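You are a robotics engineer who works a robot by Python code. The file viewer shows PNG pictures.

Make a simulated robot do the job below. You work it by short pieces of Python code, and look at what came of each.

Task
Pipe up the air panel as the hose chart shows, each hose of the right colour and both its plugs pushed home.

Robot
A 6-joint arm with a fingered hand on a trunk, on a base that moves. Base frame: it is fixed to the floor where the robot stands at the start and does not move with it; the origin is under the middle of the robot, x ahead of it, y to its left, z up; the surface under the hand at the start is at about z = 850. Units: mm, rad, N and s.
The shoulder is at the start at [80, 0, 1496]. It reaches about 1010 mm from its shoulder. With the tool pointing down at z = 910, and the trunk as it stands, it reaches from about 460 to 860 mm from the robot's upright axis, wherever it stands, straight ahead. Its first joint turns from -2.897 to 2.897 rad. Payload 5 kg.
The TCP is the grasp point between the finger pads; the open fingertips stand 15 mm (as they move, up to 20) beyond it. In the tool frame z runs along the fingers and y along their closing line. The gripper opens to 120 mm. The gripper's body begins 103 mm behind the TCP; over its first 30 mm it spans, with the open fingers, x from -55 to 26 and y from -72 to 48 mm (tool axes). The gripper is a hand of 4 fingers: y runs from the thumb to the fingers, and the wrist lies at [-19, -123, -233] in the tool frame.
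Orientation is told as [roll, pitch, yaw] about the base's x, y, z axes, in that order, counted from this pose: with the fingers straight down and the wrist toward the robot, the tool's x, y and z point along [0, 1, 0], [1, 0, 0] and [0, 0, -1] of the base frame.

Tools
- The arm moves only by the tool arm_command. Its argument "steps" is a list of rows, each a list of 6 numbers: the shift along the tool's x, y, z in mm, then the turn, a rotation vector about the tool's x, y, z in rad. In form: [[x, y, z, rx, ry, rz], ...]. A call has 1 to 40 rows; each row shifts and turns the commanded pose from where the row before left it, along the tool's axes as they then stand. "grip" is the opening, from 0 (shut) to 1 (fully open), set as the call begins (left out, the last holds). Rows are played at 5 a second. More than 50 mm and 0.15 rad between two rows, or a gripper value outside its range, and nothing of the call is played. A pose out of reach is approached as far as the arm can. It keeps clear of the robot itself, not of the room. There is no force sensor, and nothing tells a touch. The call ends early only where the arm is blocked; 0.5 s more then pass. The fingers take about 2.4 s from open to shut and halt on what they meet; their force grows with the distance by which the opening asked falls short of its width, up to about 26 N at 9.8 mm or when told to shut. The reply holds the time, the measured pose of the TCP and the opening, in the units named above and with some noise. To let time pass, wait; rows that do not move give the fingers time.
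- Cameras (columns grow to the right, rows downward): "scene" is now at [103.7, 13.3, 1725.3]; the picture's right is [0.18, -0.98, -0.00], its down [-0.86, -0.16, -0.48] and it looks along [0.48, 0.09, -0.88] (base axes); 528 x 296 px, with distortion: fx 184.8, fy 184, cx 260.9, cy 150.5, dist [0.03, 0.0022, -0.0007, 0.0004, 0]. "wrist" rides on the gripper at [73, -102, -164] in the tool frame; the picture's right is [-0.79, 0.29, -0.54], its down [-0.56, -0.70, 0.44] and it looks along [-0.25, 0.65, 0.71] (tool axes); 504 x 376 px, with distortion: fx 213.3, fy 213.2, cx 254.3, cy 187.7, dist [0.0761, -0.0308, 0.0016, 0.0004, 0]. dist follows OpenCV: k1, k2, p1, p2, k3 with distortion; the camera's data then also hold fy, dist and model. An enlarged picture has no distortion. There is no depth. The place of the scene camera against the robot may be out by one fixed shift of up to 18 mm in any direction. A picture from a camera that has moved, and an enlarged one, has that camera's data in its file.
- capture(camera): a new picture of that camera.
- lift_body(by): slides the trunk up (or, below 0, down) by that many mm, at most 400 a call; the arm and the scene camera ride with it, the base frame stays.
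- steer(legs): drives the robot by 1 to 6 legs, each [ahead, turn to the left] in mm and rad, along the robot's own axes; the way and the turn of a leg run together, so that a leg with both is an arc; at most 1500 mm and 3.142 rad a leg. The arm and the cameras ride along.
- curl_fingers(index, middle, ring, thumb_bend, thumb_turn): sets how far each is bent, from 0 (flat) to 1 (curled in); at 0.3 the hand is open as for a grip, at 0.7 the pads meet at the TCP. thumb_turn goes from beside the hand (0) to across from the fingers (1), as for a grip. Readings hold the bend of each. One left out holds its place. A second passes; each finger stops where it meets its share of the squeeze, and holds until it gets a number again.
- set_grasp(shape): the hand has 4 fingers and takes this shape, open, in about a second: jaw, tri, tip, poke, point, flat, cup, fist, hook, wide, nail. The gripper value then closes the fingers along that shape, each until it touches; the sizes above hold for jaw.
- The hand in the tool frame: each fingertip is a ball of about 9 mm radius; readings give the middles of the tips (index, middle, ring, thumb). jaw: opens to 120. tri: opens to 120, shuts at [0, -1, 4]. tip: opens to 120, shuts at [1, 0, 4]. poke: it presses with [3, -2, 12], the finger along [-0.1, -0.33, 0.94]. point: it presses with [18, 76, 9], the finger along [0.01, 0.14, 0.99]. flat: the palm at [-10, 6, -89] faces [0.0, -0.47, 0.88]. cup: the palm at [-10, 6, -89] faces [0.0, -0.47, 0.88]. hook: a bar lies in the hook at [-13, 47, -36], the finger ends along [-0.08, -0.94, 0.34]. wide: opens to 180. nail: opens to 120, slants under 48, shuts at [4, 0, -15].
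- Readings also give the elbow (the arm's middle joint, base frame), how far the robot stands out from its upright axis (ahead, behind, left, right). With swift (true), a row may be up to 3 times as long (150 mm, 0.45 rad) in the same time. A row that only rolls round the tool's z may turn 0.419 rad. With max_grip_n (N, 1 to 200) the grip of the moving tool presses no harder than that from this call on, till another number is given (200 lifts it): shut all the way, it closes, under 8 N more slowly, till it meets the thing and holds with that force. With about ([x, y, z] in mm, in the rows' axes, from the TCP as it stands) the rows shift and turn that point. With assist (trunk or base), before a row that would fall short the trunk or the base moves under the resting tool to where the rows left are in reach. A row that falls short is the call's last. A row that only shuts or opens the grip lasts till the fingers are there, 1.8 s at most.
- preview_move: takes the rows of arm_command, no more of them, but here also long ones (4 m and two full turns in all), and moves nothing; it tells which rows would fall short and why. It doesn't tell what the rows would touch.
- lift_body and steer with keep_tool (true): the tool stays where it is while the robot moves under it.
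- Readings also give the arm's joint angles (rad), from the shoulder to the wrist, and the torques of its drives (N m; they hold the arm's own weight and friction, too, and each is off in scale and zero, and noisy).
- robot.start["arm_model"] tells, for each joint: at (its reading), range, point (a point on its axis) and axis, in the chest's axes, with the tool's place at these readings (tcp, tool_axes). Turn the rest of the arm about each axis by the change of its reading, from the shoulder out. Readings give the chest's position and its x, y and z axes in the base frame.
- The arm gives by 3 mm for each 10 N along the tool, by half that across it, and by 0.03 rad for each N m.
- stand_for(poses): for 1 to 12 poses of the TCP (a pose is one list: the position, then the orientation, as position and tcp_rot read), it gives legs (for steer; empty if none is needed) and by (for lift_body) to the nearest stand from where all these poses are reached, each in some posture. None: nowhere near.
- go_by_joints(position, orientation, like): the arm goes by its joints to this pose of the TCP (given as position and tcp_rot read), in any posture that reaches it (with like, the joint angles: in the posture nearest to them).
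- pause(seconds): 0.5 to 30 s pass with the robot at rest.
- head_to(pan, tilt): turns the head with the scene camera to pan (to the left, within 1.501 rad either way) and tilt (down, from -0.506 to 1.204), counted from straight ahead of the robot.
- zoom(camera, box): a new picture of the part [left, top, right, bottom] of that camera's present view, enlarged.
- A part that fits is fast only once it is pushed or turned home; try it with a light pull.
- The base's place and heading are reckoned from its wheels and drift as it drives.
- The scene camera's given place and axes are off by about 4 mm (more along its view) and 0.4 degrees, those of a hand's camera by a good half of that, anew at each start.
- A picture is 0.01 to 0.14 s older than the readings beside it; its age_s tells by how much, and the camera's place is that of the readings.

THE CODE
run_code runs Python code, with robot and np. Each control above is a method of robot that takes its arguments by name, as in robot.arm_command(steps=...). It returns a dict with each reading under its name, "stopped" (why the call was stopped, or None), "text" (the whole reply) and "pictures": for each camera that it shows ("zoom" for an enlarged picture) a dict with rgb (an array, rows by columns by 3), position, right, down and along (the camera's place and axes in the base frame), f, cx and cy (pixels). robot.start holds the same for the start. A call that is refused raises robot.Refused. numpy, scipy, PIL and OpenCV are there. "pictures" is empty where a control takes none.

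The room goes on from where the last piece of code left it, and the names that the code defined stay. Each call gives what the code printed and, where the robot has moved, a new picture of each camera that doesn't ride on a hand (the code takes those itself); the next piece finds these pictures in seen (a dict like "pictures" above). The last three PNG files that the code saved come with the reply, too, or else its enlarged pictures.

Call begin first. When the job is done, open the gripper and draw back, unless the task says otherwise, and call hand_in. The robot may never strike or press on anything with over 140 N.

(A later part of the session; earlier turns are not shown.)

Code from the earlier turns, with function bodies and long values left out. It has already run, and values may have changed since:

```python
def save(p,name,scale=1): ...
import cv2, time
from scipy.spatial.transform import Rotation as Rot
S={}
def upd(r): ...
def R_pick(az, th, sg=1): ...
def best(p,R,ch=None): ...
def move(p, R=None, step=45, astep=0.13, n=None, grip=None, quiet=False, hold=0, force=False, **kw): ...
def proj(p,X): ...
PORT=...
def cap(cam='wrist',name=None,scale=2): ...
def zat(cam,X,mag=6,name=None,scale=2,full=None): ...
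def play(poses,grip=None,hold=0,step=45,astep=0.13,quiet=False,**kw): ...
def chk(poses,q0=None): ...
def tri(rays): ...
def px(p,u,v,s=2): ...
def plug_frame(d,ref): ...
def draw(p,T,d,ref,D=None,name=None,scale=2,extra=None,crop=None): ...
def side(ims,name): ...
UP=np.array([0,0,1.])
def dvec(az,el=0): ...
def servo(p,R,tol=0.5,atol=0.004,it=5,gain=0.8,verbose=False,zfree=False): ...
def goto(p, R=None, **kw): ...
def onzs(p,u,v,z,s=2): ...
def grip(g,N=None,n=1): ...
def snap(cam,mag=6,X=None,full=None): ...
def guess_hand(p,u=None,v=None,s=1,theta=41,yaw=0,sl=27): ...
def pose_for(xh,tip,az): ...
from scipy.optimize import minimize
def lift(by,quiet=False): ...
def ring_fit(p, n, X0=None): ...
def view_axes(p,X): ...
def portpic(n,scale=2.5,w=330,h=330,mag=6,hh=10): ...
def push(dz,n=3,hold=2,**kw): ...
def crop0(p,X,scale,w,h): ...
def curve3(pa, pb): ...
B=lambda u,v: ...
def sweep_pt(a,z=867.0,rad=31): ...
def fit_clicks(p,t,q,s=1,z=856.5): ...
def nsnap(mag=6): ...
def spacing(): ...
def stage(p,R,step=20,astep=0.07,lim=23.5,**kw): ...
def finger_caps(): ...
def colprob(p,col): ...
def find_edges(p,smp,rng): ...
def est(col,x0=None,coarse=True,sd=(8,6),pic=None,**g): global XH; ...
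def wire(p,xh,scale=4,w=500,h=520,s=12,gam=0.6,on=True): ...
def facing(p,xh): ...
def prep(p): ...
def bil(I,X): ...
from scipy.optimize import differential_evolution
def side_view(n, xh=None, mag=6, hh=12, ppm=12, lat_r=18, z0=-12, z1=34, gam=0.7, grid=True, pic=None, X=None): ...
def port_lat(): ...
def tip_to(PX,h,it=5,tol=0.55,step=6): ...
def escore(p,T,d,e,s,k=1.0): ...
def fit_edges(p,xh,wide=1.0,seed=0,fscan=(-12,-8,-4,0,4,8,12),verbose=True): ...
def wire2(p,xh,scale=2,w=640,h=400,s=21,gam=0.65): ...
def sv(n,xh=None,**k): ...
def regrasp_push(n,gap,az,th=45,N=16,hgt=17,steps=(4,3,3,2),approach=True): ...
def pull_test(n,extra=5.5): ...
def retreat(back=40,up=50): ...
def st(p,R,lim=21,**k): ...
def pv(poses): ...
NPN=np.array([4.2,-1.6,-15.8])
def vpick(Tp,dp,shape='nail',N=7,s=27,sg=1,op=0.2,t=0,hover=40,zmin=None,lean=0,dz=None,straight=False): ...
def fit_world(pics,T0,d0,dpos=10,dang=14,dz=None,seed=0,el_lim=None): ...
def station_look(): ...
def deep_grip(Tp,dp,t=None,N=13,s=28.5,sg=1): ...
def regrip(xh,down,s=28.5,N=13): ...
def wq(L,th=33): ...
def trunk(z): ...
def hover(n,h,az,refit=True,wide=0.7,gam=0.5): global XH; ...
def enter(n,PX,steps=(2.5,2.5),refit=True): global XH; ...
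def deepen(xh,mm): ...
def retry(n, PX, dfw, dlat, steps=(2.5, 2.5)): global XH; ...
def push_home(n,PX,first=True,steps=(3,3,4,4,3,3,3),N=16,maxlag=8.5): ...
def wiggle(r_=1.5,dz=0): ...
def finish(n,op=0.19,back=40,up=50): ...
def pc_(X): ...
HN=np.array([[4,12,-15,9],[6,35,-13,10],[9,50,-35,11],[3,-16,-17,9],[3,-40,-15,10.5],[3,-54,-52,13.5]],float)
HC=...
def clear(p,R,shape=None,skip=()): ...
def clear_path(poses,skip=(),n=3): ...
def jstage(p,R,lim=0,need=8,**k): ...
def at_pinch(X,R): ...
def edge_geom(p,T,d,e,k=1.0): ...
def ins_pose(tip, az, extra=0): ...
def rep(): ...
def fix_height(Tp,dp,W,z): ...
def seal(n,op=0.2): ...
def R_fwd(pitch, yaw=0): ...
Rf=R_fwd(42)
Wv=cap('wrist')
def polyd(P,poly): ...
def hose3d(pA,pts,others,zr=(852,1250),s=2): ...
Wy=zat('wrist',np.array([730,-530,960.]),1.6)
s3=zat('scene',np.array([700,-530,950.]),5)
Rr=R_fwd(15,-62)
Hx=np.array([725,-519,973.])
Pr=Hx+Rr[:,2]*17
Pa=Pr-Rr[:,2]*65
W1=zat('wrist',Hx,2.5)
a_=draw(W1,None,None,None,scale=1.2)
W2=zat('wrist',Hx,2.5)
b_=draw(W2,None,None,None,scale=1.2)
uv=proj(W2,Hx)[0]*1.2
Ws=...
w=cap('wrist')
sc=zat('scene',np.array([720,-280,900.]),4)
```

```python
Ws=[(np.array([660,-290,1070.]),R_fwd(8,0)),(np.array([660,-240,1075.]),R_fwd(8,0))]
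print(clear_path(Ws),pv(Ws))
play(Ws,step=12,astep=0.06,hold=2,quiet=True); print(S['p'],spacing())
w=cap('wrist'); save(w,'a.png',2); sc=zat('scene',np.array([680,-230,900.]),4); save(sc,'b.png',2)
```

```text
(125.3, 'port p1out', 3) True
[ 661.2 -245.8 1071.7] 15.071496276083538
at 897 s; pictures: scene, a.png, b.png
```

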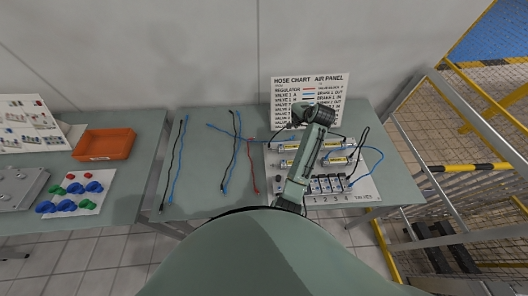

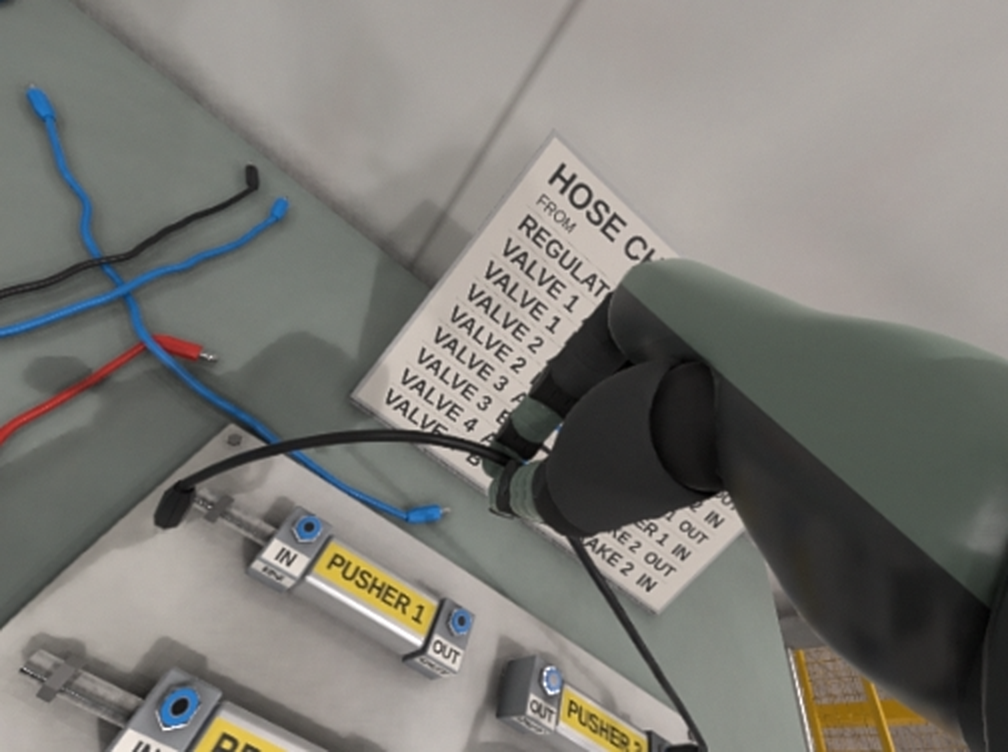

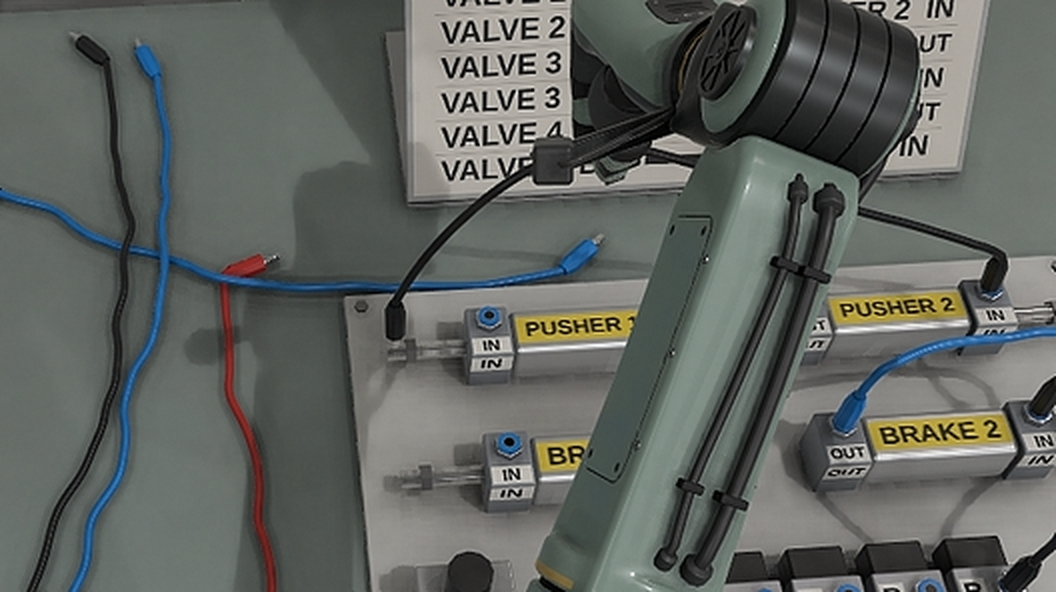

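```python
print('rear',tri([px(sc,397,303,2),px(w,182,487,2)]),'front',tri([px(sc,395,337,2),px(w,165,522,2)]))
print('edge',onzs(sc,346,297,853,2),onzs(sc,370,590,853,2),'rod tips',onzs(sc,388,352,882,2),onzs(sc,400,478,882,2))
```

```text
rear (array([ 629.119, -128.555,  977.602]), [4.97, 4.97]) front (array([ 622.519, -128.458,  948.944]), [5.97, 5.97])
edge [ 729.862 -108.656  853.   ] [498.362 -90.144 853.   ] rod tips [ 659.503 -127.276  882.   ] [ 561.205 -119.154  882.   ]
at 897 s; pictures: none, as the robot has not moved
```

```python
Rr=R_fwd(8,0)
Ws=[(np.array([648,-195,1030.]),Rr),(np.array([640,-165,985.]),Rr)]
print(clear_path(Ws),pv(Ws))
play(Ws,step=10,astep=0.06,hold=4,quiet=True); print(S['p'],spacing())
w=zat('wrist',np.array([625,-90,900.]),2); save(w,'a.png',2); sc=zat('scene',np.array([640,-130,900.]),6); save(sc,'b.png',2)
```

```text
(71.8, 'port p1in', 0) True
[ 640.6 -169.6  984.9] 15.188482478509826
at 902 s; pictures: scene, a.png, b.png
```

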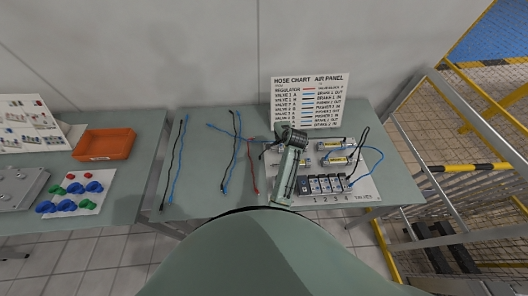

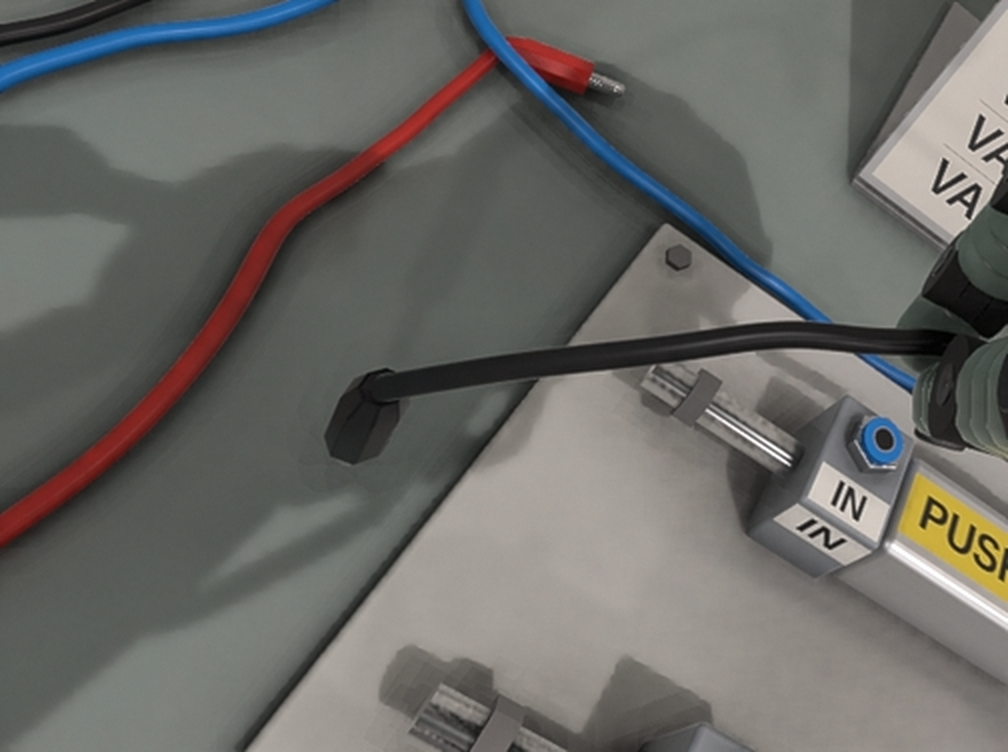

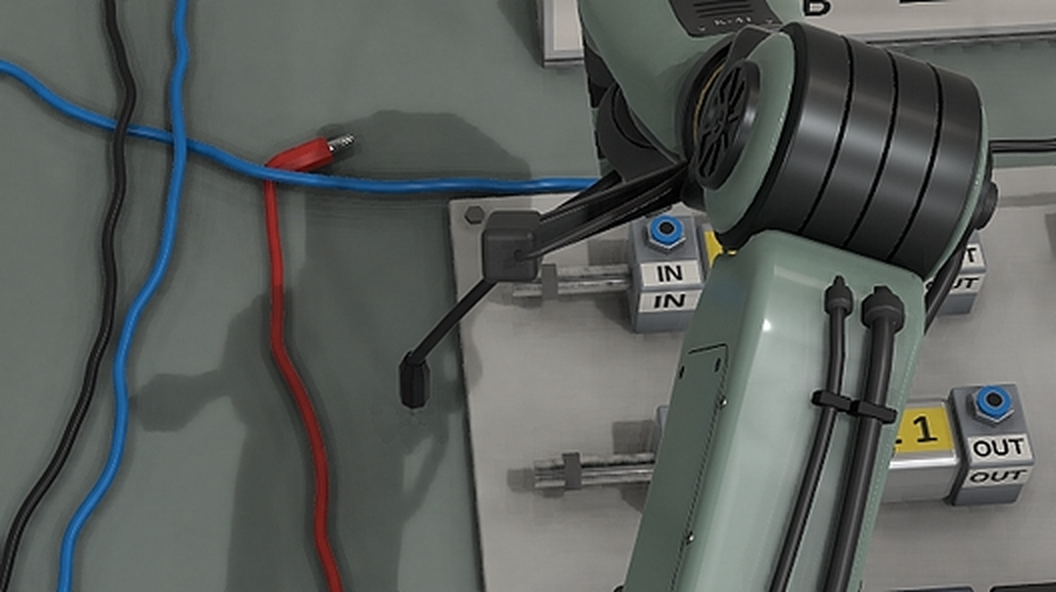

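```python
print('rear',tri([px(sc,415,358,2),px(w,380,386,2)]),'front',tri([px(sc,414,398,2),px(w,355,440,2)]))
Ws=[(np.array([640,-166,975.]),Rr),(np.array([638,-176,962.]),Rr),(np.array([636,-180,945.]),Rr)]
print(clear_path(Ws),pv(Ws))
play(Ws,step=6,astep=0.06,hold=3,quiet=True); print(S['p'],spacing())
w=zat('wrist',np.array([625,-90,880.]),2); save(w,'a.png',2); sc=zat('scene',np.array([640,-130,900.]),6); save(sc,'b.png',2)
```

```text
rear (array([601.037, -72.501, 923.791]), [0.47, 0.47]) front (array([602.414, -72.253, 887.207]), [0.26, 0.26])
(30.2, 'port p1in', 0) True
[ 637.3 -180.9  945.7] 14.311883174481267
at 904 s; pictures: scene, a.png, b.png
```

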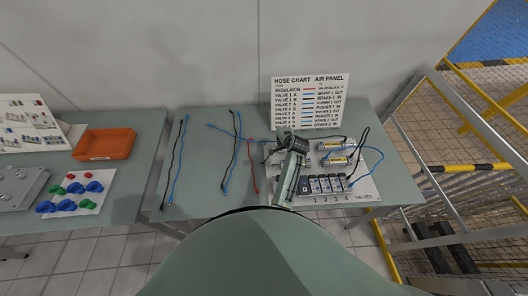

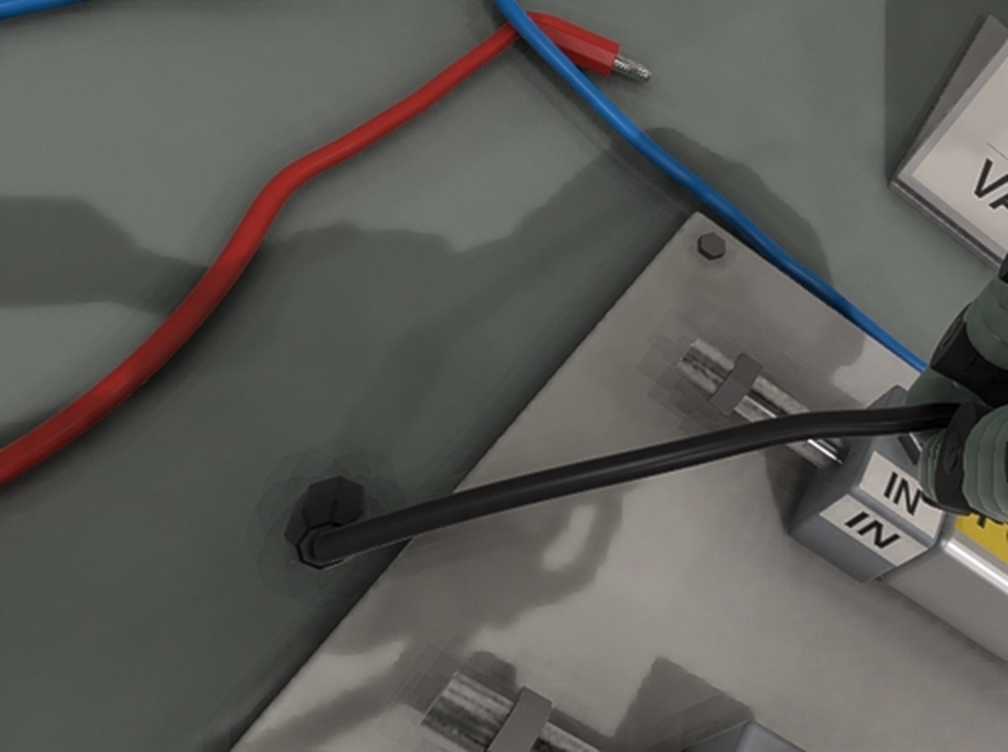

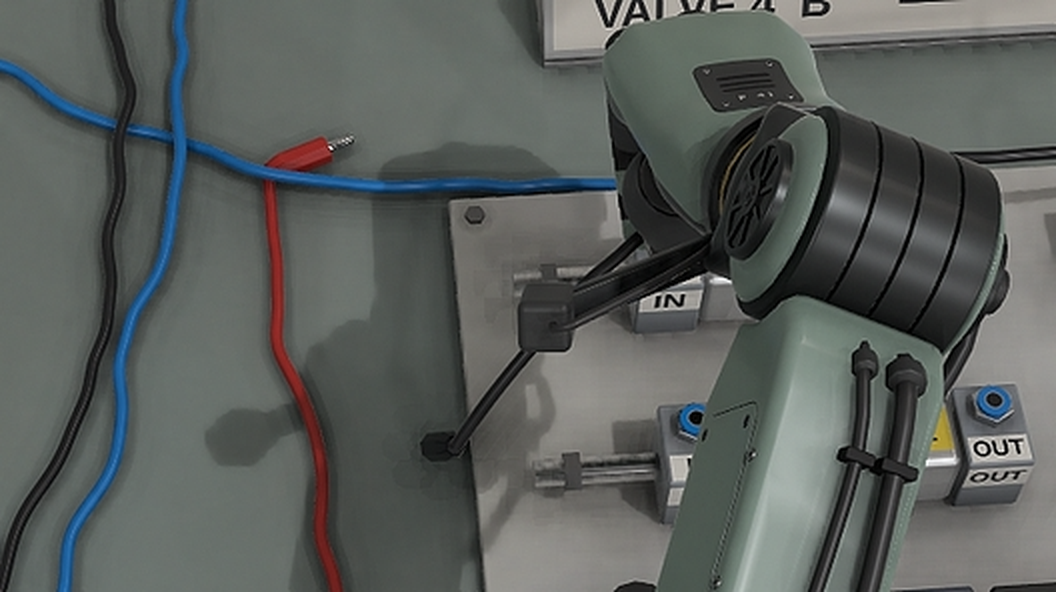

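```python
print('rear',tri([px(sc,455,447,2),px(w,318,548,2)]),'front',tri([px(sc,432,446,2),px(w,328,508,2)]))
Ws=[(np.array([655,-195,942.]),Rr),(np.array([660,-207,932.]),Rr)]
print(clear_path(Ws),pv(Ws))
play(Ws,step=6,astep=0.06,hold=3,quiet=True); print(S['p'],spacing())
w=zat('wrist',np.array([625,-90,880.]),2); save(w,'a.png',2); sc=zat('scene',np.array([640,-130,900.]),6); save(sc,'b.png',2)
```

```text
rear (array([572.336, -85.771, 892.763]), [0.48, 0.48]) front (array([588.649, -78.732, 865.519]), [0.2, 0.2])
(14.8, 'port p1in', 0) True
[ 659.9 -207.9  932. ] 14.311883174481267
at 907 s; pictures: scene, a.png, b.png
```

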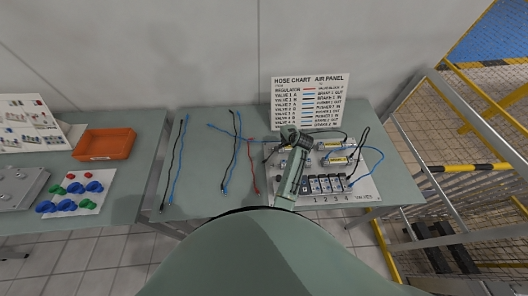

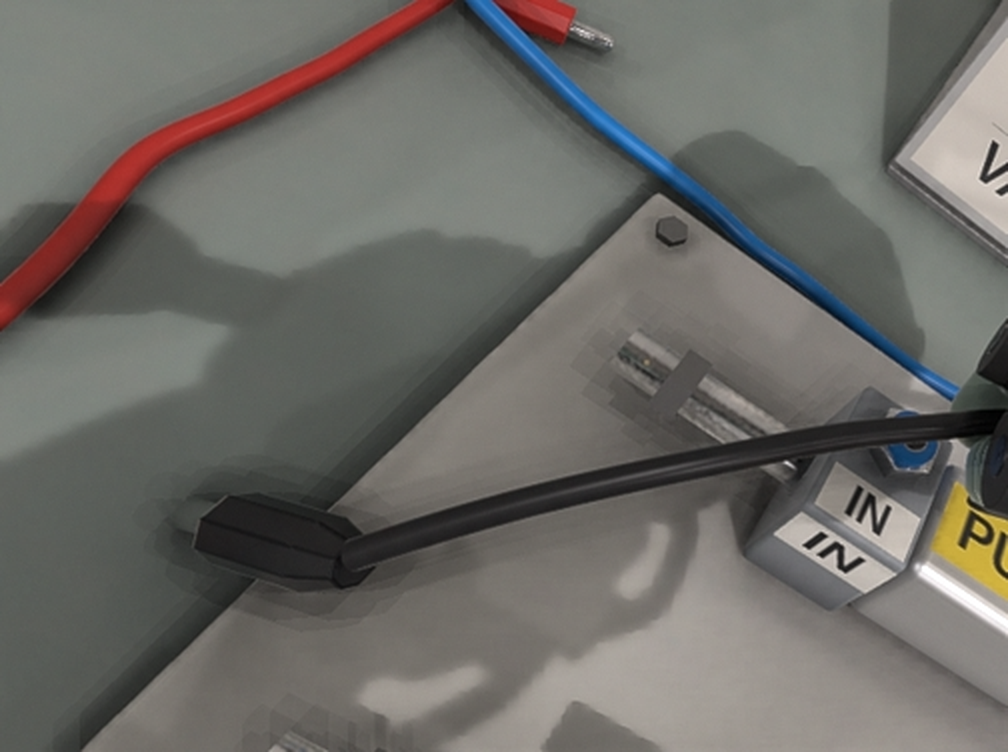

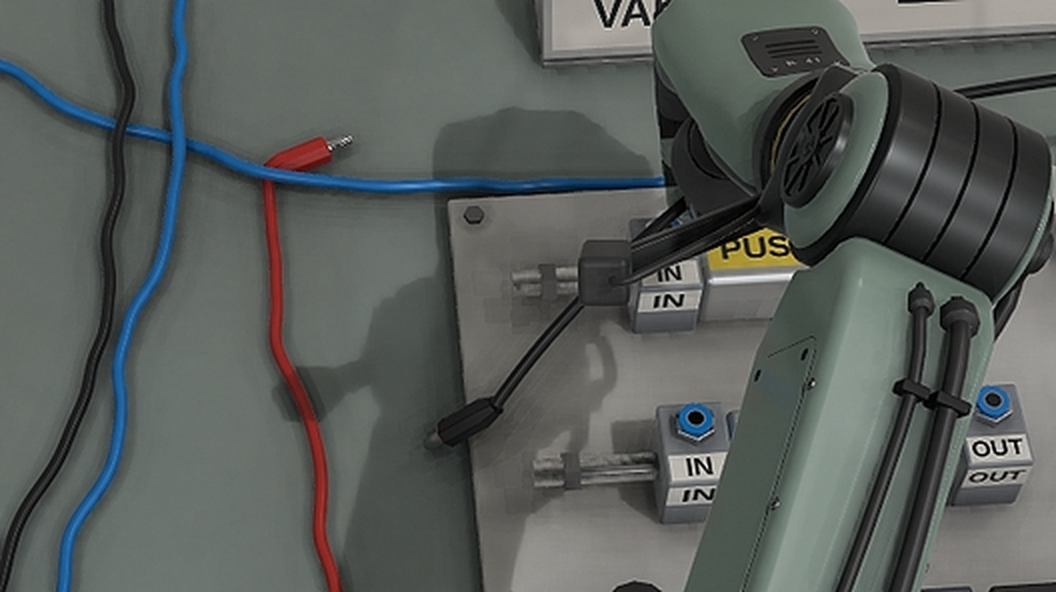

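```python
move(S['pc']+[-12,4,0],step=6,quiet=True); grip(0.3,None,0)
move(S['pc']+[0,0,50],step=12,quiet=True); move(S['pc']+[-20,60,40],step=20,hold=2,quiet=True)
w=zat('wrist',np.array([625,-110,880.]),2); save(w,'a.png',2); sc=zat('scene',np.array([640,-250,900.]),3.5); save(sc,'b.png',2)
```

```text
grip 0.3 w 34.7 [0.1, 27.5, 5.1] [-0.3, -28.8, 3.7]
at 913 s; pictures: scene, a.png, b.png
```

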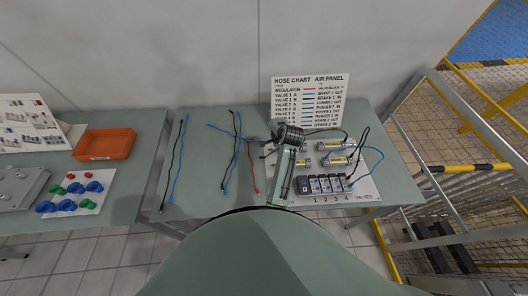

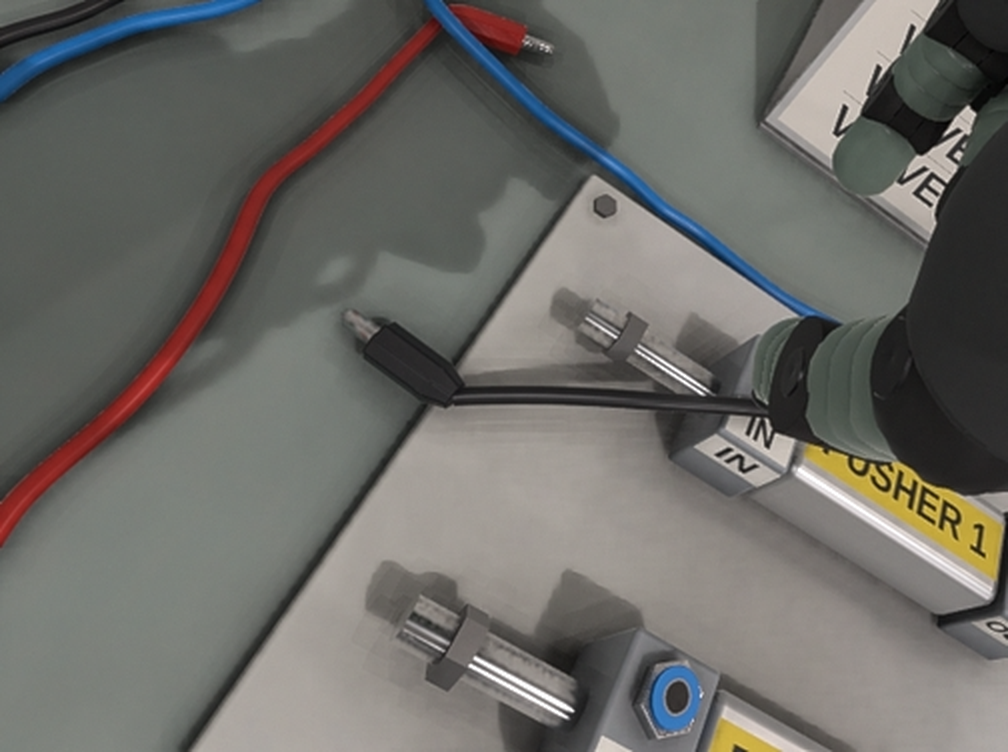

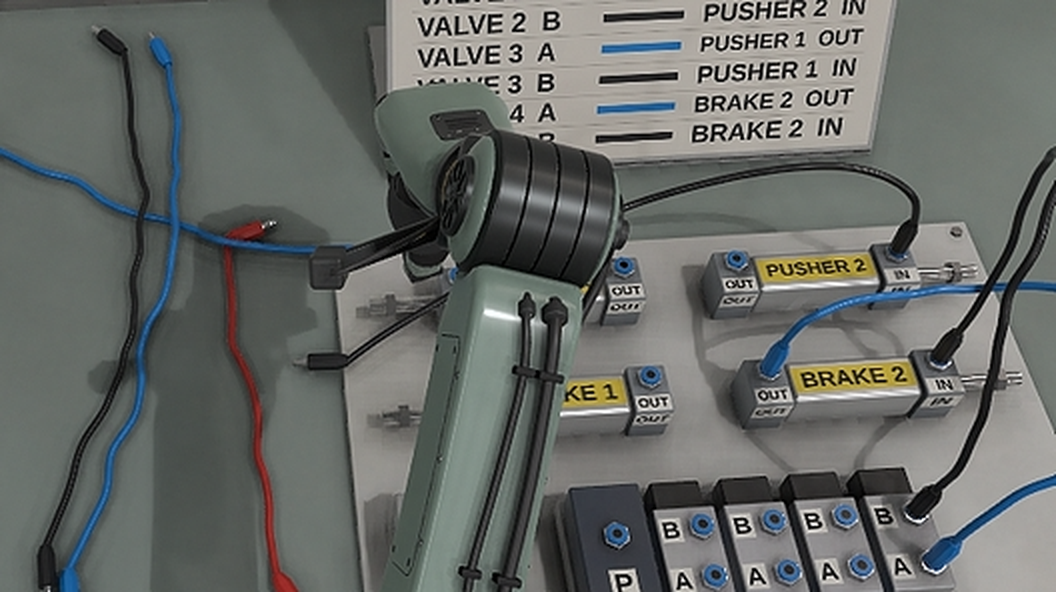

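```python
def nailX(th,s=27): 
    th=np.radians(th); return np.r_[NPN+np.array([np.cos(th),0,np.sin(th)])*s+[0,0,2],th,0,0]
for th_ in (12,17,22):
  for az_ in (-75,-85,-95,-105):
    p_,R_=pose_for(nailX(th_),PORT['B2']+[0,0,-9],np.radians(az_)); print(th_,az_,clear(p_,R_,shape='nail',skip=('B2',)),'%.2f'%best(p_,R_),'cam',(p_+R_@[75,-101,-165]).round(),'wrist',(p_+R_@[-19,-123,-233]).round())
Tp,dp=fit_clicks(w,(346,314),(455,393),2); side([draw(w,Tp,dp,UP,scale=2,crop=(Tp-dp*23,500,400))],'a.png')
```

```text
12 -75 [(9.2, 'port A2', 4), (11.7, 'valves', 1), (18.7, 'port B1', 11)] 0.88 cam [ 290. -237.  895.] wrist [ 256. -197. 1001.]
12 -85 [(8.7, 'port A2', 4), (11.7, 'valves', 1), (21.4, 'port A1', 5)] 0.88 cam [ 315. -215.  895.] wrist [ 289. -170. 1001.]
12 -95 [(8.7, 'port A2', 4), (11.7, 'valves', 1), (15.7, 'port A1', 5)] 0.92 cam [ 343. -198.  895.] wrist [ 325. -149. 1001.]
12 -105 [(-9.4, 'reg', 16), (8.7, 'port A2', 4), (11.7, 'valves', 1)] 0.98 cam [ 374. -186.  895.] wrist [ 365. -135. 1001.]
17 -75 [(9.3, 'port A2', 4), (11.7, 'valves', 1), (22.8, 'port B1', 11)] 0.65 cam [ 289. -234.  909.] wrist [ 258. -204. 1019.]
17 -85 [(8.8, 'port A2', 4), (11.7, 'valves', 1), (24.2, 'port A1', 5)] 0.83 cam [ 314. -212.  909.] wrist [ 289. -177. 1019.]
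17 -95 [(8.8, 'port A2', 4), (11.7, 'valves', 1), (18.9, 'port A1', 5)] 0.86 cam [ 343. -195.  909.] wrist [ 325. -156. 1019.]
17 -105 [(-11.6, 'reg', 16), (8.8, 'port A2', 4), (11.7, 'valves', 1)] 0.92 cam [ 375. -183.  909.] wrist [ 363. -141. 1019.]
22 -75 [(9.4, 'port A2', 4), (11.7, 'valves', 1), (26.0, 'port A3', 4)] 0.78 cam [ 289. -233.  924.] wrist [ 260. -212. 1036.]
22 -85 [(8.8, 'port A2', 4), (11.7, 'valves', 1), (27.2, 'port A1', 5)] 0.79 cam [ 314. -211.  924.] wrist [ 290. -185. 1036.]
22 -95 [(8.8, 'port A2', 4), (11.7, 'valves', 1), (22.1, 'port A1', 5)] 0.81 cam [ 343. -194.  924.] wrist [ 324. -164. 1036.]
22 -105 [(-2.5, 'reg', 16), (8.8, 'port A2', 4), (11.7, 'valves', 1)] 0.87 cam [ 375. -182.  924.] wrist [ 361. -149. 1036.]
len 43.3 tip [632.369 -58.879 856.5  ] az 81.4 moved 2.0
at 913 s; pictures: a.png
```

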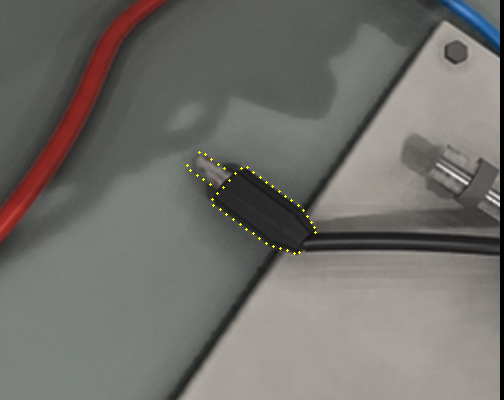

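```python
move(S['pc']+[0,30,0],quiet=True); upd(robot.set_grasp(shape='nail')); grip(0.18,8,0)
azp=np.arctan2(dp[1],dp[0]); Rp=R_pick(azp,np.radians(17)); G=Tp-dp*27
Pv=G+[0,0,62]-dp*14-Rp@NPN; print(clear_path([(Pv,Rp)]),clear(G+[0,0,2]-Rp@NPN,Rp),clear(G+[0,0,2]-Rp@NPN,Rp,skip=('table',)))
move(Pv,Rp,step=20,hold=1); Wa=snap('wrist',4,Tp-dp*23)
Sa=snap('scene',6,Tp-dp*23)
T1,d1,ims=fit_world([Wa,dict(w,caps=[],tp=S['p'],tR=S['R'],ft=Wa['ft'])],Tp,dp); side(ims,'a.png'); save(Wa,'b.png',2)
```

```text
grip 0.18 w 23.3 [4.0, 19.3, -15.4] [3.2, -21.6, -16.6]
(25.0, 'p1rod', 1) [(-7.1, 'p1rod', 6), (-3.6, 'table', 1), (5.9, 'panel', 1)] [(-7.1, 'p1rod', 6), (5.9, 'panel', 1), (9.9, 'p1', 10)]
at [628.3 -98.9 901.5] err [ 0.389  0.162 -0.668] [-0.003  0.003 -0.004] w 23.2 margin 0.66
T [639.321 -61.71  839.739] az 75.4 el -14.4 score 161.2 shift [-1.2  0.4]
at 919 s; pictures: scene, a.png, b.png
```

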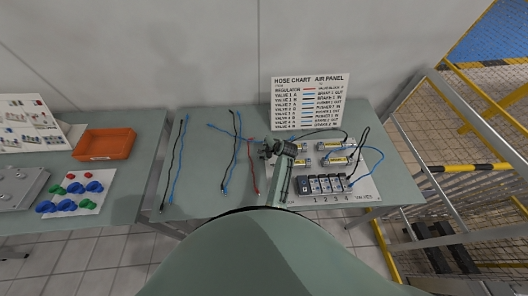

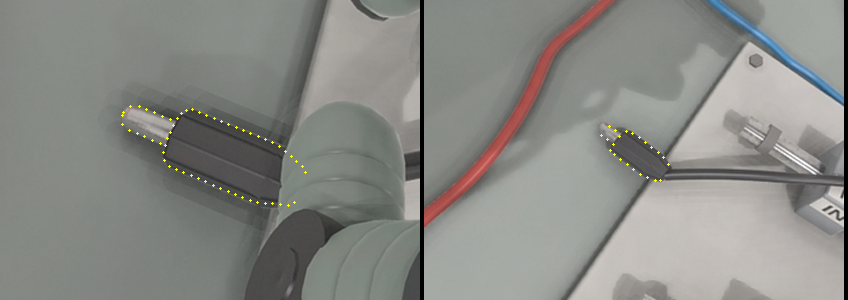

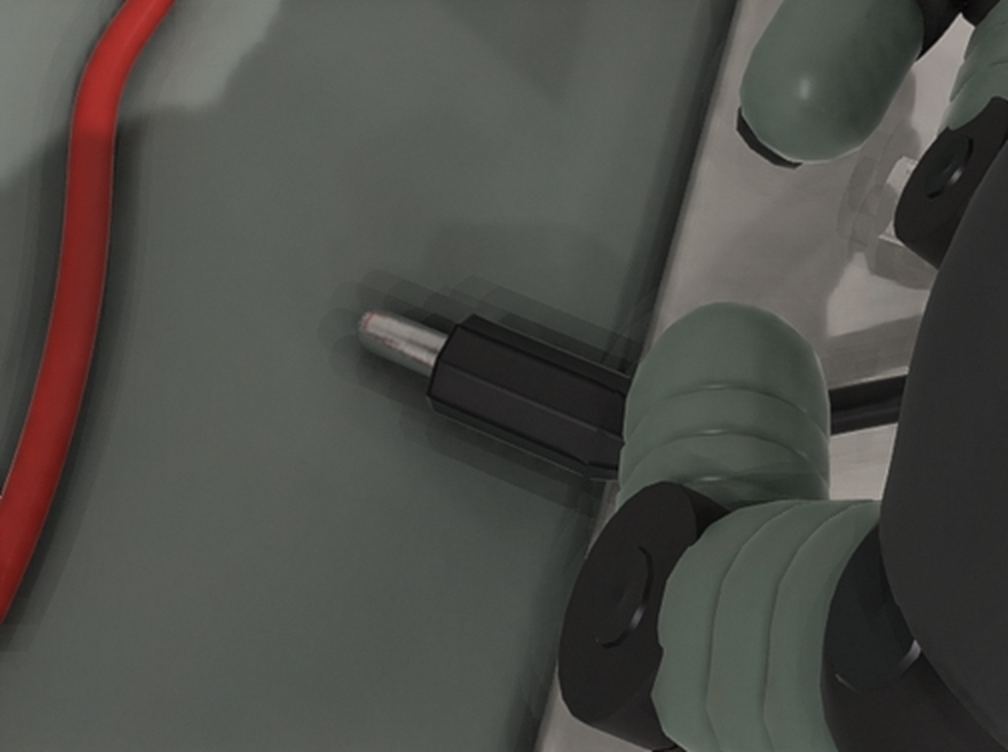

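```python
def fit_rest(W,T0,az0,zf=856.3,el0=-6,seed=0):
    # plug with the front of its body on the table, rear possibly raised
    prep(W)
    def mk(u):
        d=dvec(az0+np.radians(u[2]),np.radians(u[3])); F=np.array([F0[0]+u[0],F0[1]+u[1],zf]); e1,e2=plug_frame(d,UP)
        return F+d*14,d,e1*np.cos(np.radians(u[4]))+e2*np.sin(np.radians(u[4]))
    F0=T0-dvec(az0)*14
    f=lambda u,s:-escore(W,*mk(u),s)
    r=differential_evolution(f,[(-6,6),(-6,6),(-14,14),(-16,3),(-23,23)],args=(2.2,),popsize=12,maxiter=60,tol=1e-3,seed=seed,polish=False)
    q=minimize(f,r.x,args=(1.0,),method='Nelder-Mead',options=dict(maxfev=500,xatol=.03,fatol=.01,initial_simplex=r.x+np.vstack([np.zeros(5),np.diag([.4,.4,1,1,4])])))
    T,d,e=mk(q.x); print('T',T,'az %.1f el %.1f score %.1f'%(np.degrees(np.arctan2(d[1],d[0])),q.x[3],-q.fun))
    pp=dict(W); pp['rgb']=(255*(W['rgb']/255.)**0.6).astype(np.uint8); pp.pop('caps',None)
    return T,d,draw(pp,T,d,e,scale=2,crop=(T-d*23,560,400))
Tp,dp,im=fit_rest(Wa,Tp,azp); side([im],'a.png')
for da in (0,8):
  for t_ in (0,4,8,12):
    Rp=R_pick(np.arctan2(dp[1],dp[0])+np.radians(da),np.radians(t_)); print(da,t_,clear(Tp-dp*26+[0,0,2]-Rp@NPN,Rp,skip=('table',)))
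```

```text
T [633.625 -61.567 852.308] az 74.7 el -16.6 score 60.8
0 0 [(-7.6, 'p1rod', 6), (2.0, 'panel', 1), (30.1, 'p1', 10)]
0 4 [(-7.3, 'p1rod', 6), (2.2, 'panel', 1), (24.5, 'p1', 10)]
0 8 [(-7.0, 'p1rod', 6), (2.5, 'panel', 1), (18.8, 'p1', 10)]
0 12 [(-6.8, 'p1rod', 6), (2.7, 'panel', 1), (13.4, 'p1', 10)]
8 0 [(-9.0, 'p1rod', 6), (6.6, 'panel', 1), (27.4, 'b1rod', 5)]
8 4 [(-9.0, 'p1rod', 6), (6.9, 'panel', 1), (24.9, 'b1rod', 5)]
8 8 [(-9.0, 'p1rod', 6), (7.1, 'panel', 1), (22.4, 'b1rod', 5)]
8 12 [(-9.0, 'p1rod', 6), (7.3, 'panel', 1), (17.5, 'p1', 10)]
at 919 s; pictures: a.png
```

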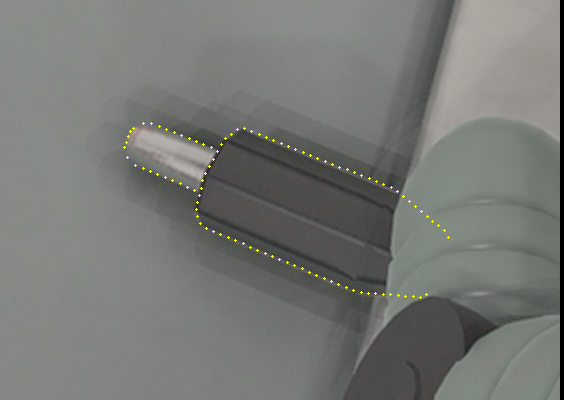

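```python
print(HN.round(0))
azp=np.arctan2(dp[1],dp[0])
for da in (0,10):
 for ln in (0,12,-12):
  for t_ in (4,12):
    Rp=R_pick(azp+np.radians(da),np.radians(t_))@Rot.from_rotvec([np.radians(ln),0,0]).as_matrix(); Pg=Tp-dp*25+[0,0,1]-Rp@NPN
    print(da,ln,t_,clear(Pg,Rp,skip=('table',))[:2],(Pg+Rp@HN[6,:3]).round(),(Pg+Rp@HN[7,:3]).round(),'low',((Pg+HN[:,:3]@Rp.T)[:,2]-HN[:,3]).min().round(1))
```

```text
[[  4.  12. -15.   9.]
 [  6.  35. -13.  10.]
 [  9.  50. -35.  11.]
 [  3. -16. -17.   9.]
 [  3. -40. -15.  10.]
 [  3. -54. -52.  14.]]
Traceback (most recent call last):
  File "code219", line 7, in <module>
    print(da,ln,t_,clear(Pg,Rp,skip=('table',))[:2],(Pg+Rp@HN[6,:3]).round(),(Pg+Rp@HN[7,:3]).round(),'low',((Pg+HN[:,:3]@Rp.T)[:,2]-HN[:,3]).min().round(1))
                                                           ~~^^^^^^
IndexError: index 6 is out of bounds for axis 0 with size 6
at 919 s; pictures: none, as the robot has not moved
```

```python
print(HC.round(0)); HA=np.vstack([HN,HC])
for da in (0,10):
 for ln in (0,12,-12):
  for t_ in (4,12):
    Rp=R_pick(azp+np.radians(da),np.radians(t_))@Rot.from_rotvec([np.radians(ln),0,0]).as_matrix(); Pg=Tp-dp*25+[0,0,1]-Rp@NPN
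    print(da,ln,t_,clear(Pg,Rp,skip=('table',))[:2],(Pg+Rp@HA[6,:3]).round(),(Pg+Rp@HA[7,:3]).round(),'low',((Pg+HA[:,:3]@Rp.T)[:,2]-HA[:,3]).min().round(1))
```

```text
[[ -42.   35.  -42.    9.]
 [ -15.   35.  -35.    9.]
 [ -14.   10.  -34.    9.]
 [ -38.   10.  -42.    9.]
 [ -48.   40.  -80.   12.]
 [  15.   37.  -80.   12.]
 [   8.  -52. -110.   21.]
 [ -40.  -20. -120.   20.]
 [ -10.  -45. -155.   35.]
 [ -42.  -70. -160.   20.]
 [  75. -106. -172.   22.]
 [  30. -118. -205.   10.]
 [ -19. -123. -233.   45.]
 [ -19. -165. -289.   55.]]
0 0 4 [(-7.5, 'p1rod', 6), (2.5, 'panel', 1)] [ 650. -141.  883.] [ 657. -114.  878.] low 847.8
0 0 12 [(-6.9, 'p1rod', 6), (3.0, 'panel', 1)] [ 649. -143.  876.] [ 657. -116.  875.] low 848.1
0 12 4 [(-9.0, 'p1rod', 6), (2.4, 'panel', 1)] [ 655. -141.  875.] [ 660. -114.  870.] low 840.2
0 12 12 [(-5.5, 'p1rod', 6), (3.7, 'panel', 1)] [ 654. -143.  868.] [ 660. -116.  867.] low 840.7
0 -12 4 [(-1.3, 'p1rod', 6), (6.7, 'panel', 1)] [ 644. -139.  890.] [ 652. -113.  885.] low 841.1
0 -12 12 [(-0.5, 'p1rod', 6), (6.3, 'panel', 1)] [ 643. -143.  883.] [ 652. -116.  882.] low 841.1
10 0 4 [(-9.0, 'p1rod', 6), (7.4, 'panel', 4)] [ 659. -136.  883.] [ 662. -108.  878.] low 847.8
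10 0 12 [(-9.0, 'p1rod', 6), (7.5, 'panel', 4)] [ 659. -138.  876.] [ 662. -111.  875.] low 848.1
10 12 4 [(-9.0, 'p1rod', 6), (8.0, 'panel', 0)] [ 664. -136.  875.] [ 665. -108.  870.] low 840.2
10 12 12 [(-5.5, 'p1rod', 6), (5.4, 'panel', 7)] [ 664. -137.  868.] [ 665. -109.  867.] low 840.7
10 -12 4 [(-9.0, 'p1rod', 6), (6.7, 'panel', 4)] [ 653. -136.  890.] [ 657. -109.  885.] low 841.1
10 -12 12 [(-9.0, 'p1rod', 6), (8.0, 'panel', 4)] [ 653. -139.  883.] [ 657. -112.  882.] low 841.1
at 919 s; pictures: none, as the robot has not moved
```

```python
da=np.radians(-16); Rp=R_pick(azp+da,np.radians(4)); G=Tp-dp*24; Pg=G+[0,0,1]-Rp@NPN; print(clear(Pg,Rp,skip=('table',)),G)
goto(Pg+[0,0,30],Rp,step=15,quiet=True); goto(Pg+[0,0,10],Rp,step=8,hold=1,quiet=True); servo(Pg+[0,0,10],Rp,tol=1.0,atol=.015,it=2)
goto(Pg+[0,0,1],Rp,step=5,hold=1,quiet=True); rep()
grip(0,6,2); print(spacing())
move(S['pc']+[0,0,8],step=5,quiet=True); Rq=R_pick(azp+da+np.radians(10),np.radians(4))
goto(G+[-30,4,9]-Rq@NPN,Rq,step=8,astep=0.05,quiet=True); move(S['pc']+[0,0,-8],step=4,hold=1,quiet=True); rep(); print(spacing())
grip(0.18,None,0); azq=azp+np.radians(10); Rq=R_pick(azq,np.radians(10))
move(S['pc']+[0,0,25],step=10,quiet=True); move(G+[-30,4,60]-dvec(azq)*18-Rq@NPN,Rq,step=15,hold=1,quiet=True)
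Wa=snap('wrist',4,G+[-30,4,0]); save(Wa,'a.png',2)
```

```text
[(-4.8, 'panel', 1), (-2.0, 'p1rod', 7), (21.0, 'p1', 10)] [627.545 -83.753 859.151]
servo left [ 0.506 -0.923  0.097] [0.001 0.008 0.005] its 1
[626.9 -89.1 852.4] lag [-0.46  -1.174  8.547] [4.6, 19.8, -14.8] [2.2, -21.5, -16.6] 9.64 3.22
grip 0 w 8.9 [4.6, 10.0, -16.6] [3.7, -17.4, -15.7]
27.429546113634473
[597.2 -83.1 847.4] lag [ 0.328 -0.163  1.751] [4.9, 11.2, -14.8] [3.8, -16.3, -16.8] 10.96 8.59
27.594564682197834
grip 0.18 w 27.7 [3.6, 23.9, -15.2] [3.4, -21.2, -15.8]
at 935 s; pictures: scene, a.png
```

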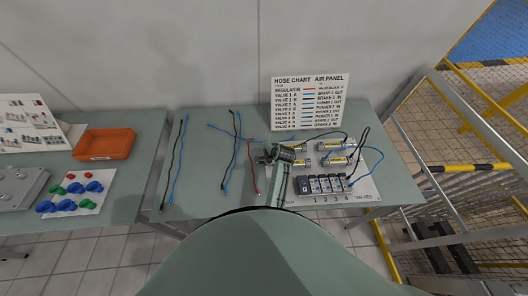

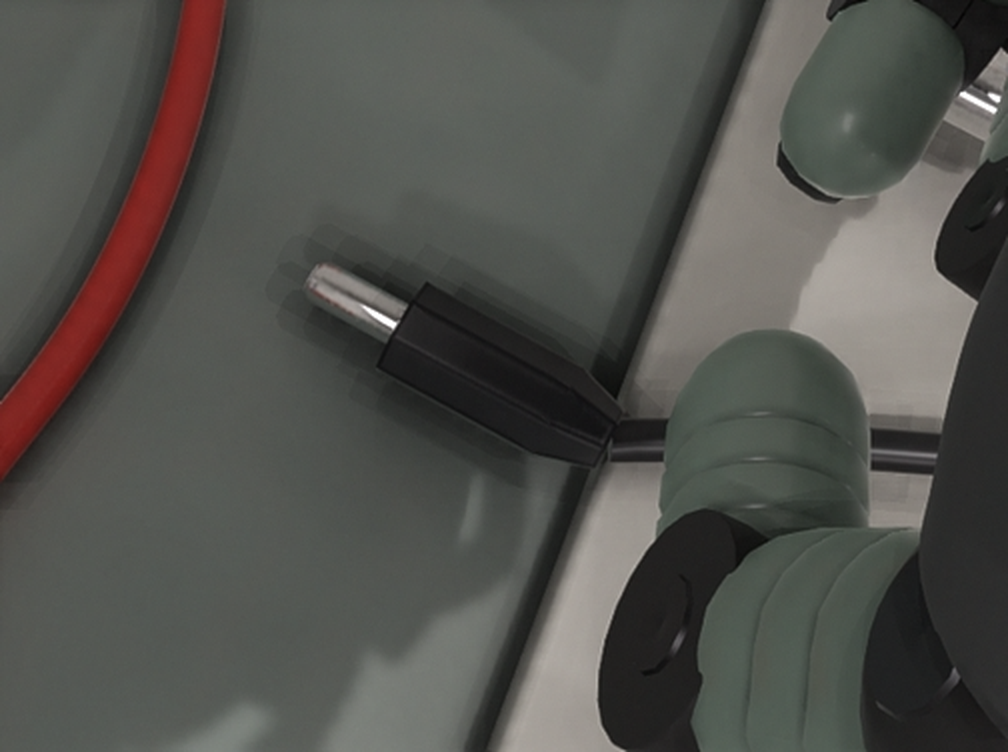

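```python
T0=onzs(Wa,310,280,856.5,2); Q0=onzs(Wa,612,440,857,2); print(np.linalg.norm(T0-Q0))
Tp,dp,im=fit_rest(Wa,T0,np.arctan2(*(T0-Q0)[[1,0]])); side([im],'a.png'); azp=np.arctan2(dp[1],dp[0])
for t_ in (8,12,15,18):
    Rp=R_pick(azp,np.radians(t_)); Pg=Tp-dp*26; Pg[2]=858.7; Pg=Pg-Rp@NPN; print(t_,clear(Pg,Rp,skip=('table',)))
```

```text
46.45880231020654
T [603.654 -51.257 854.683] az 79.4 el -6.6 score 83.4
8 [(11.1, 'panel', 1), (17.1, 'p1rod', 6), (24.3, 'b1rod', 9)]
12 [(10.7, 'panel', 8), (17.3, 'p1rod', 6), (23.1, 'p1', 10)]
15 [(9.6, 'panel', 8), (16.3, 'p1rod', 10), (20.1, 'p1', 10)]
18 [(7.3, 'panel', 6), (14.7, 'p1rod', 10), (17.5, 'p1', 10)]
at 935 s; pictures: a.png
```

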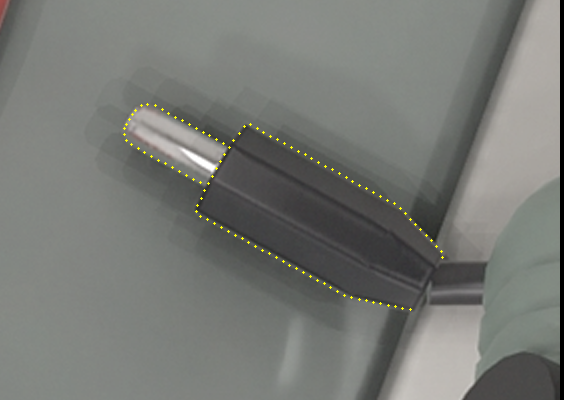

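```python
vpick(Tp,dp,'nail',N=8,t=15,s=26.5,straight=True,hover=28,op=0.18,dz=1.2)
H=nsnap(); XH=fit_edges(H,guess_hand(H,theta=20,sl=27)); side([wire2(H,XH,1.8,560,400,gam=0.5)],'a.png'); rep()
```

```text
grip 0.18 w 22.7 [3.9, 19.8, -14.3] [3.4, -21.2, -15.8]
servo left [ 0.107 -0.195  0.895] [-0.007  0.006  0.001] its 2
down [-1.507 -1.005  0.605] lag 1.7 tips z [857.942 859.981]
grip 0 w 9.8 [5.7, 10.5, -14.8] [3.1, -15.9, -17.8]
spacing 26.7
lifted, spacing 29.6
tip [28.3 -4.9 -3.9] th,yaw,roll [ 22.5  -4.6 -14.7] facing 0.6 s 27.0 off [-0.7 -0.1  1.7] k -2.0 | alt 68.4@0.2 68.1@1.2 67.8@1.4 67.3@-0.1 54.4@-3.9 54.1@4.9
[598.8 -77.4 860.8] lag [-0.337  0.033 -0.694] [6.1, 11.9, -14.6] [2.2, -17.3, -17.4] 12.75 10.03
at 945 s; pictures: scene, a.png
```

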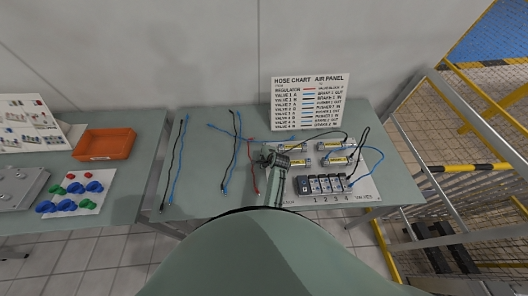

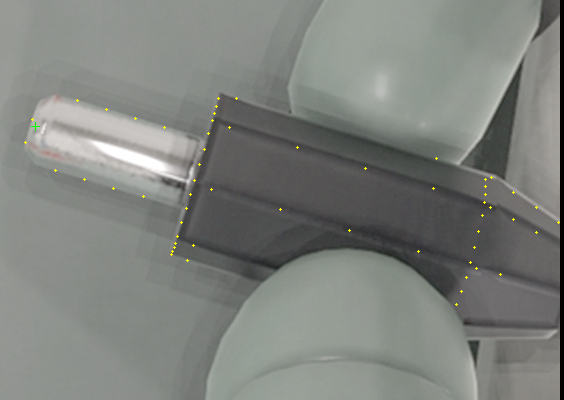

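```python
tgt='B2'; AZ=np.radians(-90)
grip(0,10,0)
W0=(S['pc']+[0,-5,35],S['Rc']); W1=(S['pc']+[-5,-60,110],S['Rc'])
W2=pose_for(XH,[560,-230,985],np.radians(-95)); W3=pose_for(XH,[490,-340,975],AZ); W4=pose_for(XH,PORT[tgt]+[0,0,30],AZ); W5=pose_for(XH,PORT[tgt]+[0,0,-9],AZ)
print(clear_path([W0,W1,W2,W3,W4],skip=('table','panel')),chk([W0,W1,W2,W3,W4,W5])[0],pv([W0,W1,W2,W3,W4,W5]),clear(*W5,skip=(tgt,)))
stage(*W0,step=12,lim=25); stage(*W1,step=15,lim=25); stage(*W2,step=15,astep=0.07,lim=25)
H=nsnap(); X1=fit_edges(H,XH,wide=0.8); side([wire2(H,X1,1.8,560,400,gam=0.5)],'a.png'); sc=zat('scene',np.array([600,-380,950.]),3.5); save(sc,'b.png',2)
```

```text
grip 0 w 8.5 [5.3, 11.6, -15.2] [3.3, -16.8, -17.1]
(23.5, 'p1rod', 6) 0.6012455262598253 True [(5.0, 'port A2', 4), (10.9, 'valves', 4), (20.4, 'port A1', 5)]
at [599.6 -82.  895.3] spacing 28.5 [5.3, 11.6, -15.2] [3.3, -16.8, -17.1]
at [ 594.6 -138.2  971.2] spacing 28.5 [5.3, 11.6, -15.2] [3.3, -16.8, -17.1]
at [ 562.1 -242.8 1011.9] spacing 27.5 [5.2, 10.6, -15.2] [3.3, -16.8, -17.1]
tip [31.2 -4.  -5.5] th,yaw,roll [ 22.9  -1.8 -11.8] facing -0.9 s 29.0 off [ 0.3  0.  -0.6] k -2.7 | alt 72.7@-1.2 72.5@-0.6 72.2@0.1 68.6@-0.6 68.3@-1.1 63.5@3.8
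at 953 s; pictures: scene, a.png, b.png
```

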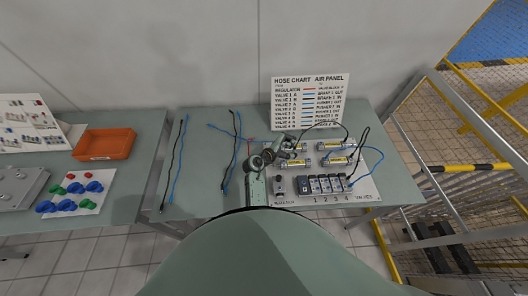

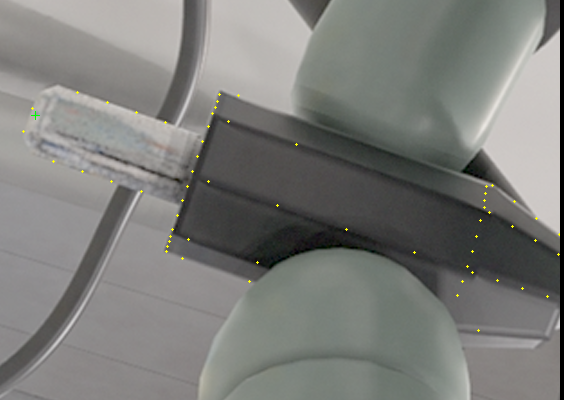

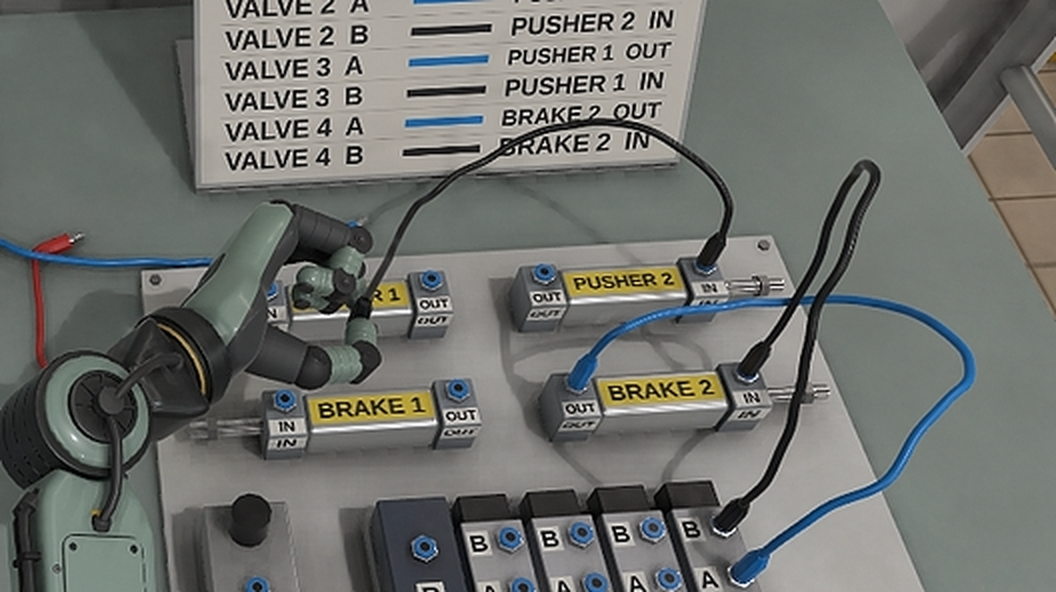

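```python
XH=X1
W3=pose_for(XH,[490,-340,975],AZ); W4=pose_for(XH,PORT[tgt]+[0,0,30],AZ)
stage(*W3,step=18,lim=25); stage(*W4,step=12,lim=25)
PX=hover(tgt,13,AZ,wide=0.7)
sc=zat('scene',PORT[tgt]+[0,0,15],6); save(sc,'b.png',2); print(clear(S['p'],S['R'],skip=(tgt,)))
```

```text
at [ 491.8 -355.8 1003.2] spacing 29.3 [4.7, 12.4, -15.3] [3.3, -16.8, -17.1]
at [ 432.3 -386.2  970.9] spacing 29.3 [4.7, 12.4, -15.3] [3.3, -16.8, -17.1]
at [ 429.6 -386.1  956.7] spacing 29.3 [4.7, 12.4, -15.3] [3.3, -16.8, -17.1]
tip [30.1 -2.9 -3.3] th,yaw,roll [ 21.1  -1.1 -11.2] facing -0.2 s 29.0 off [-0.9 -0.1  2.4] k 1.0 | alt 77.2@-0.2 77.1@0.1 76.8@0.3 76.0@0.9 74.7@-0.2 69.2@4.2
ring ends -5.7 7.7 width 13.4 centre 1.00 z-range (np.float64(-3.4), np.float64(-0.4)) elev 9.6
tip rel [ 0.738 -2.584 15.417] dir [ 0.016  0.024 -1.   ]
[(32.9, 'port A2', 4), (38.4, 'valves', 1), (47.1, 'port A3', 4)]
at 958 s; pictures: scene, a.png, b.png
```

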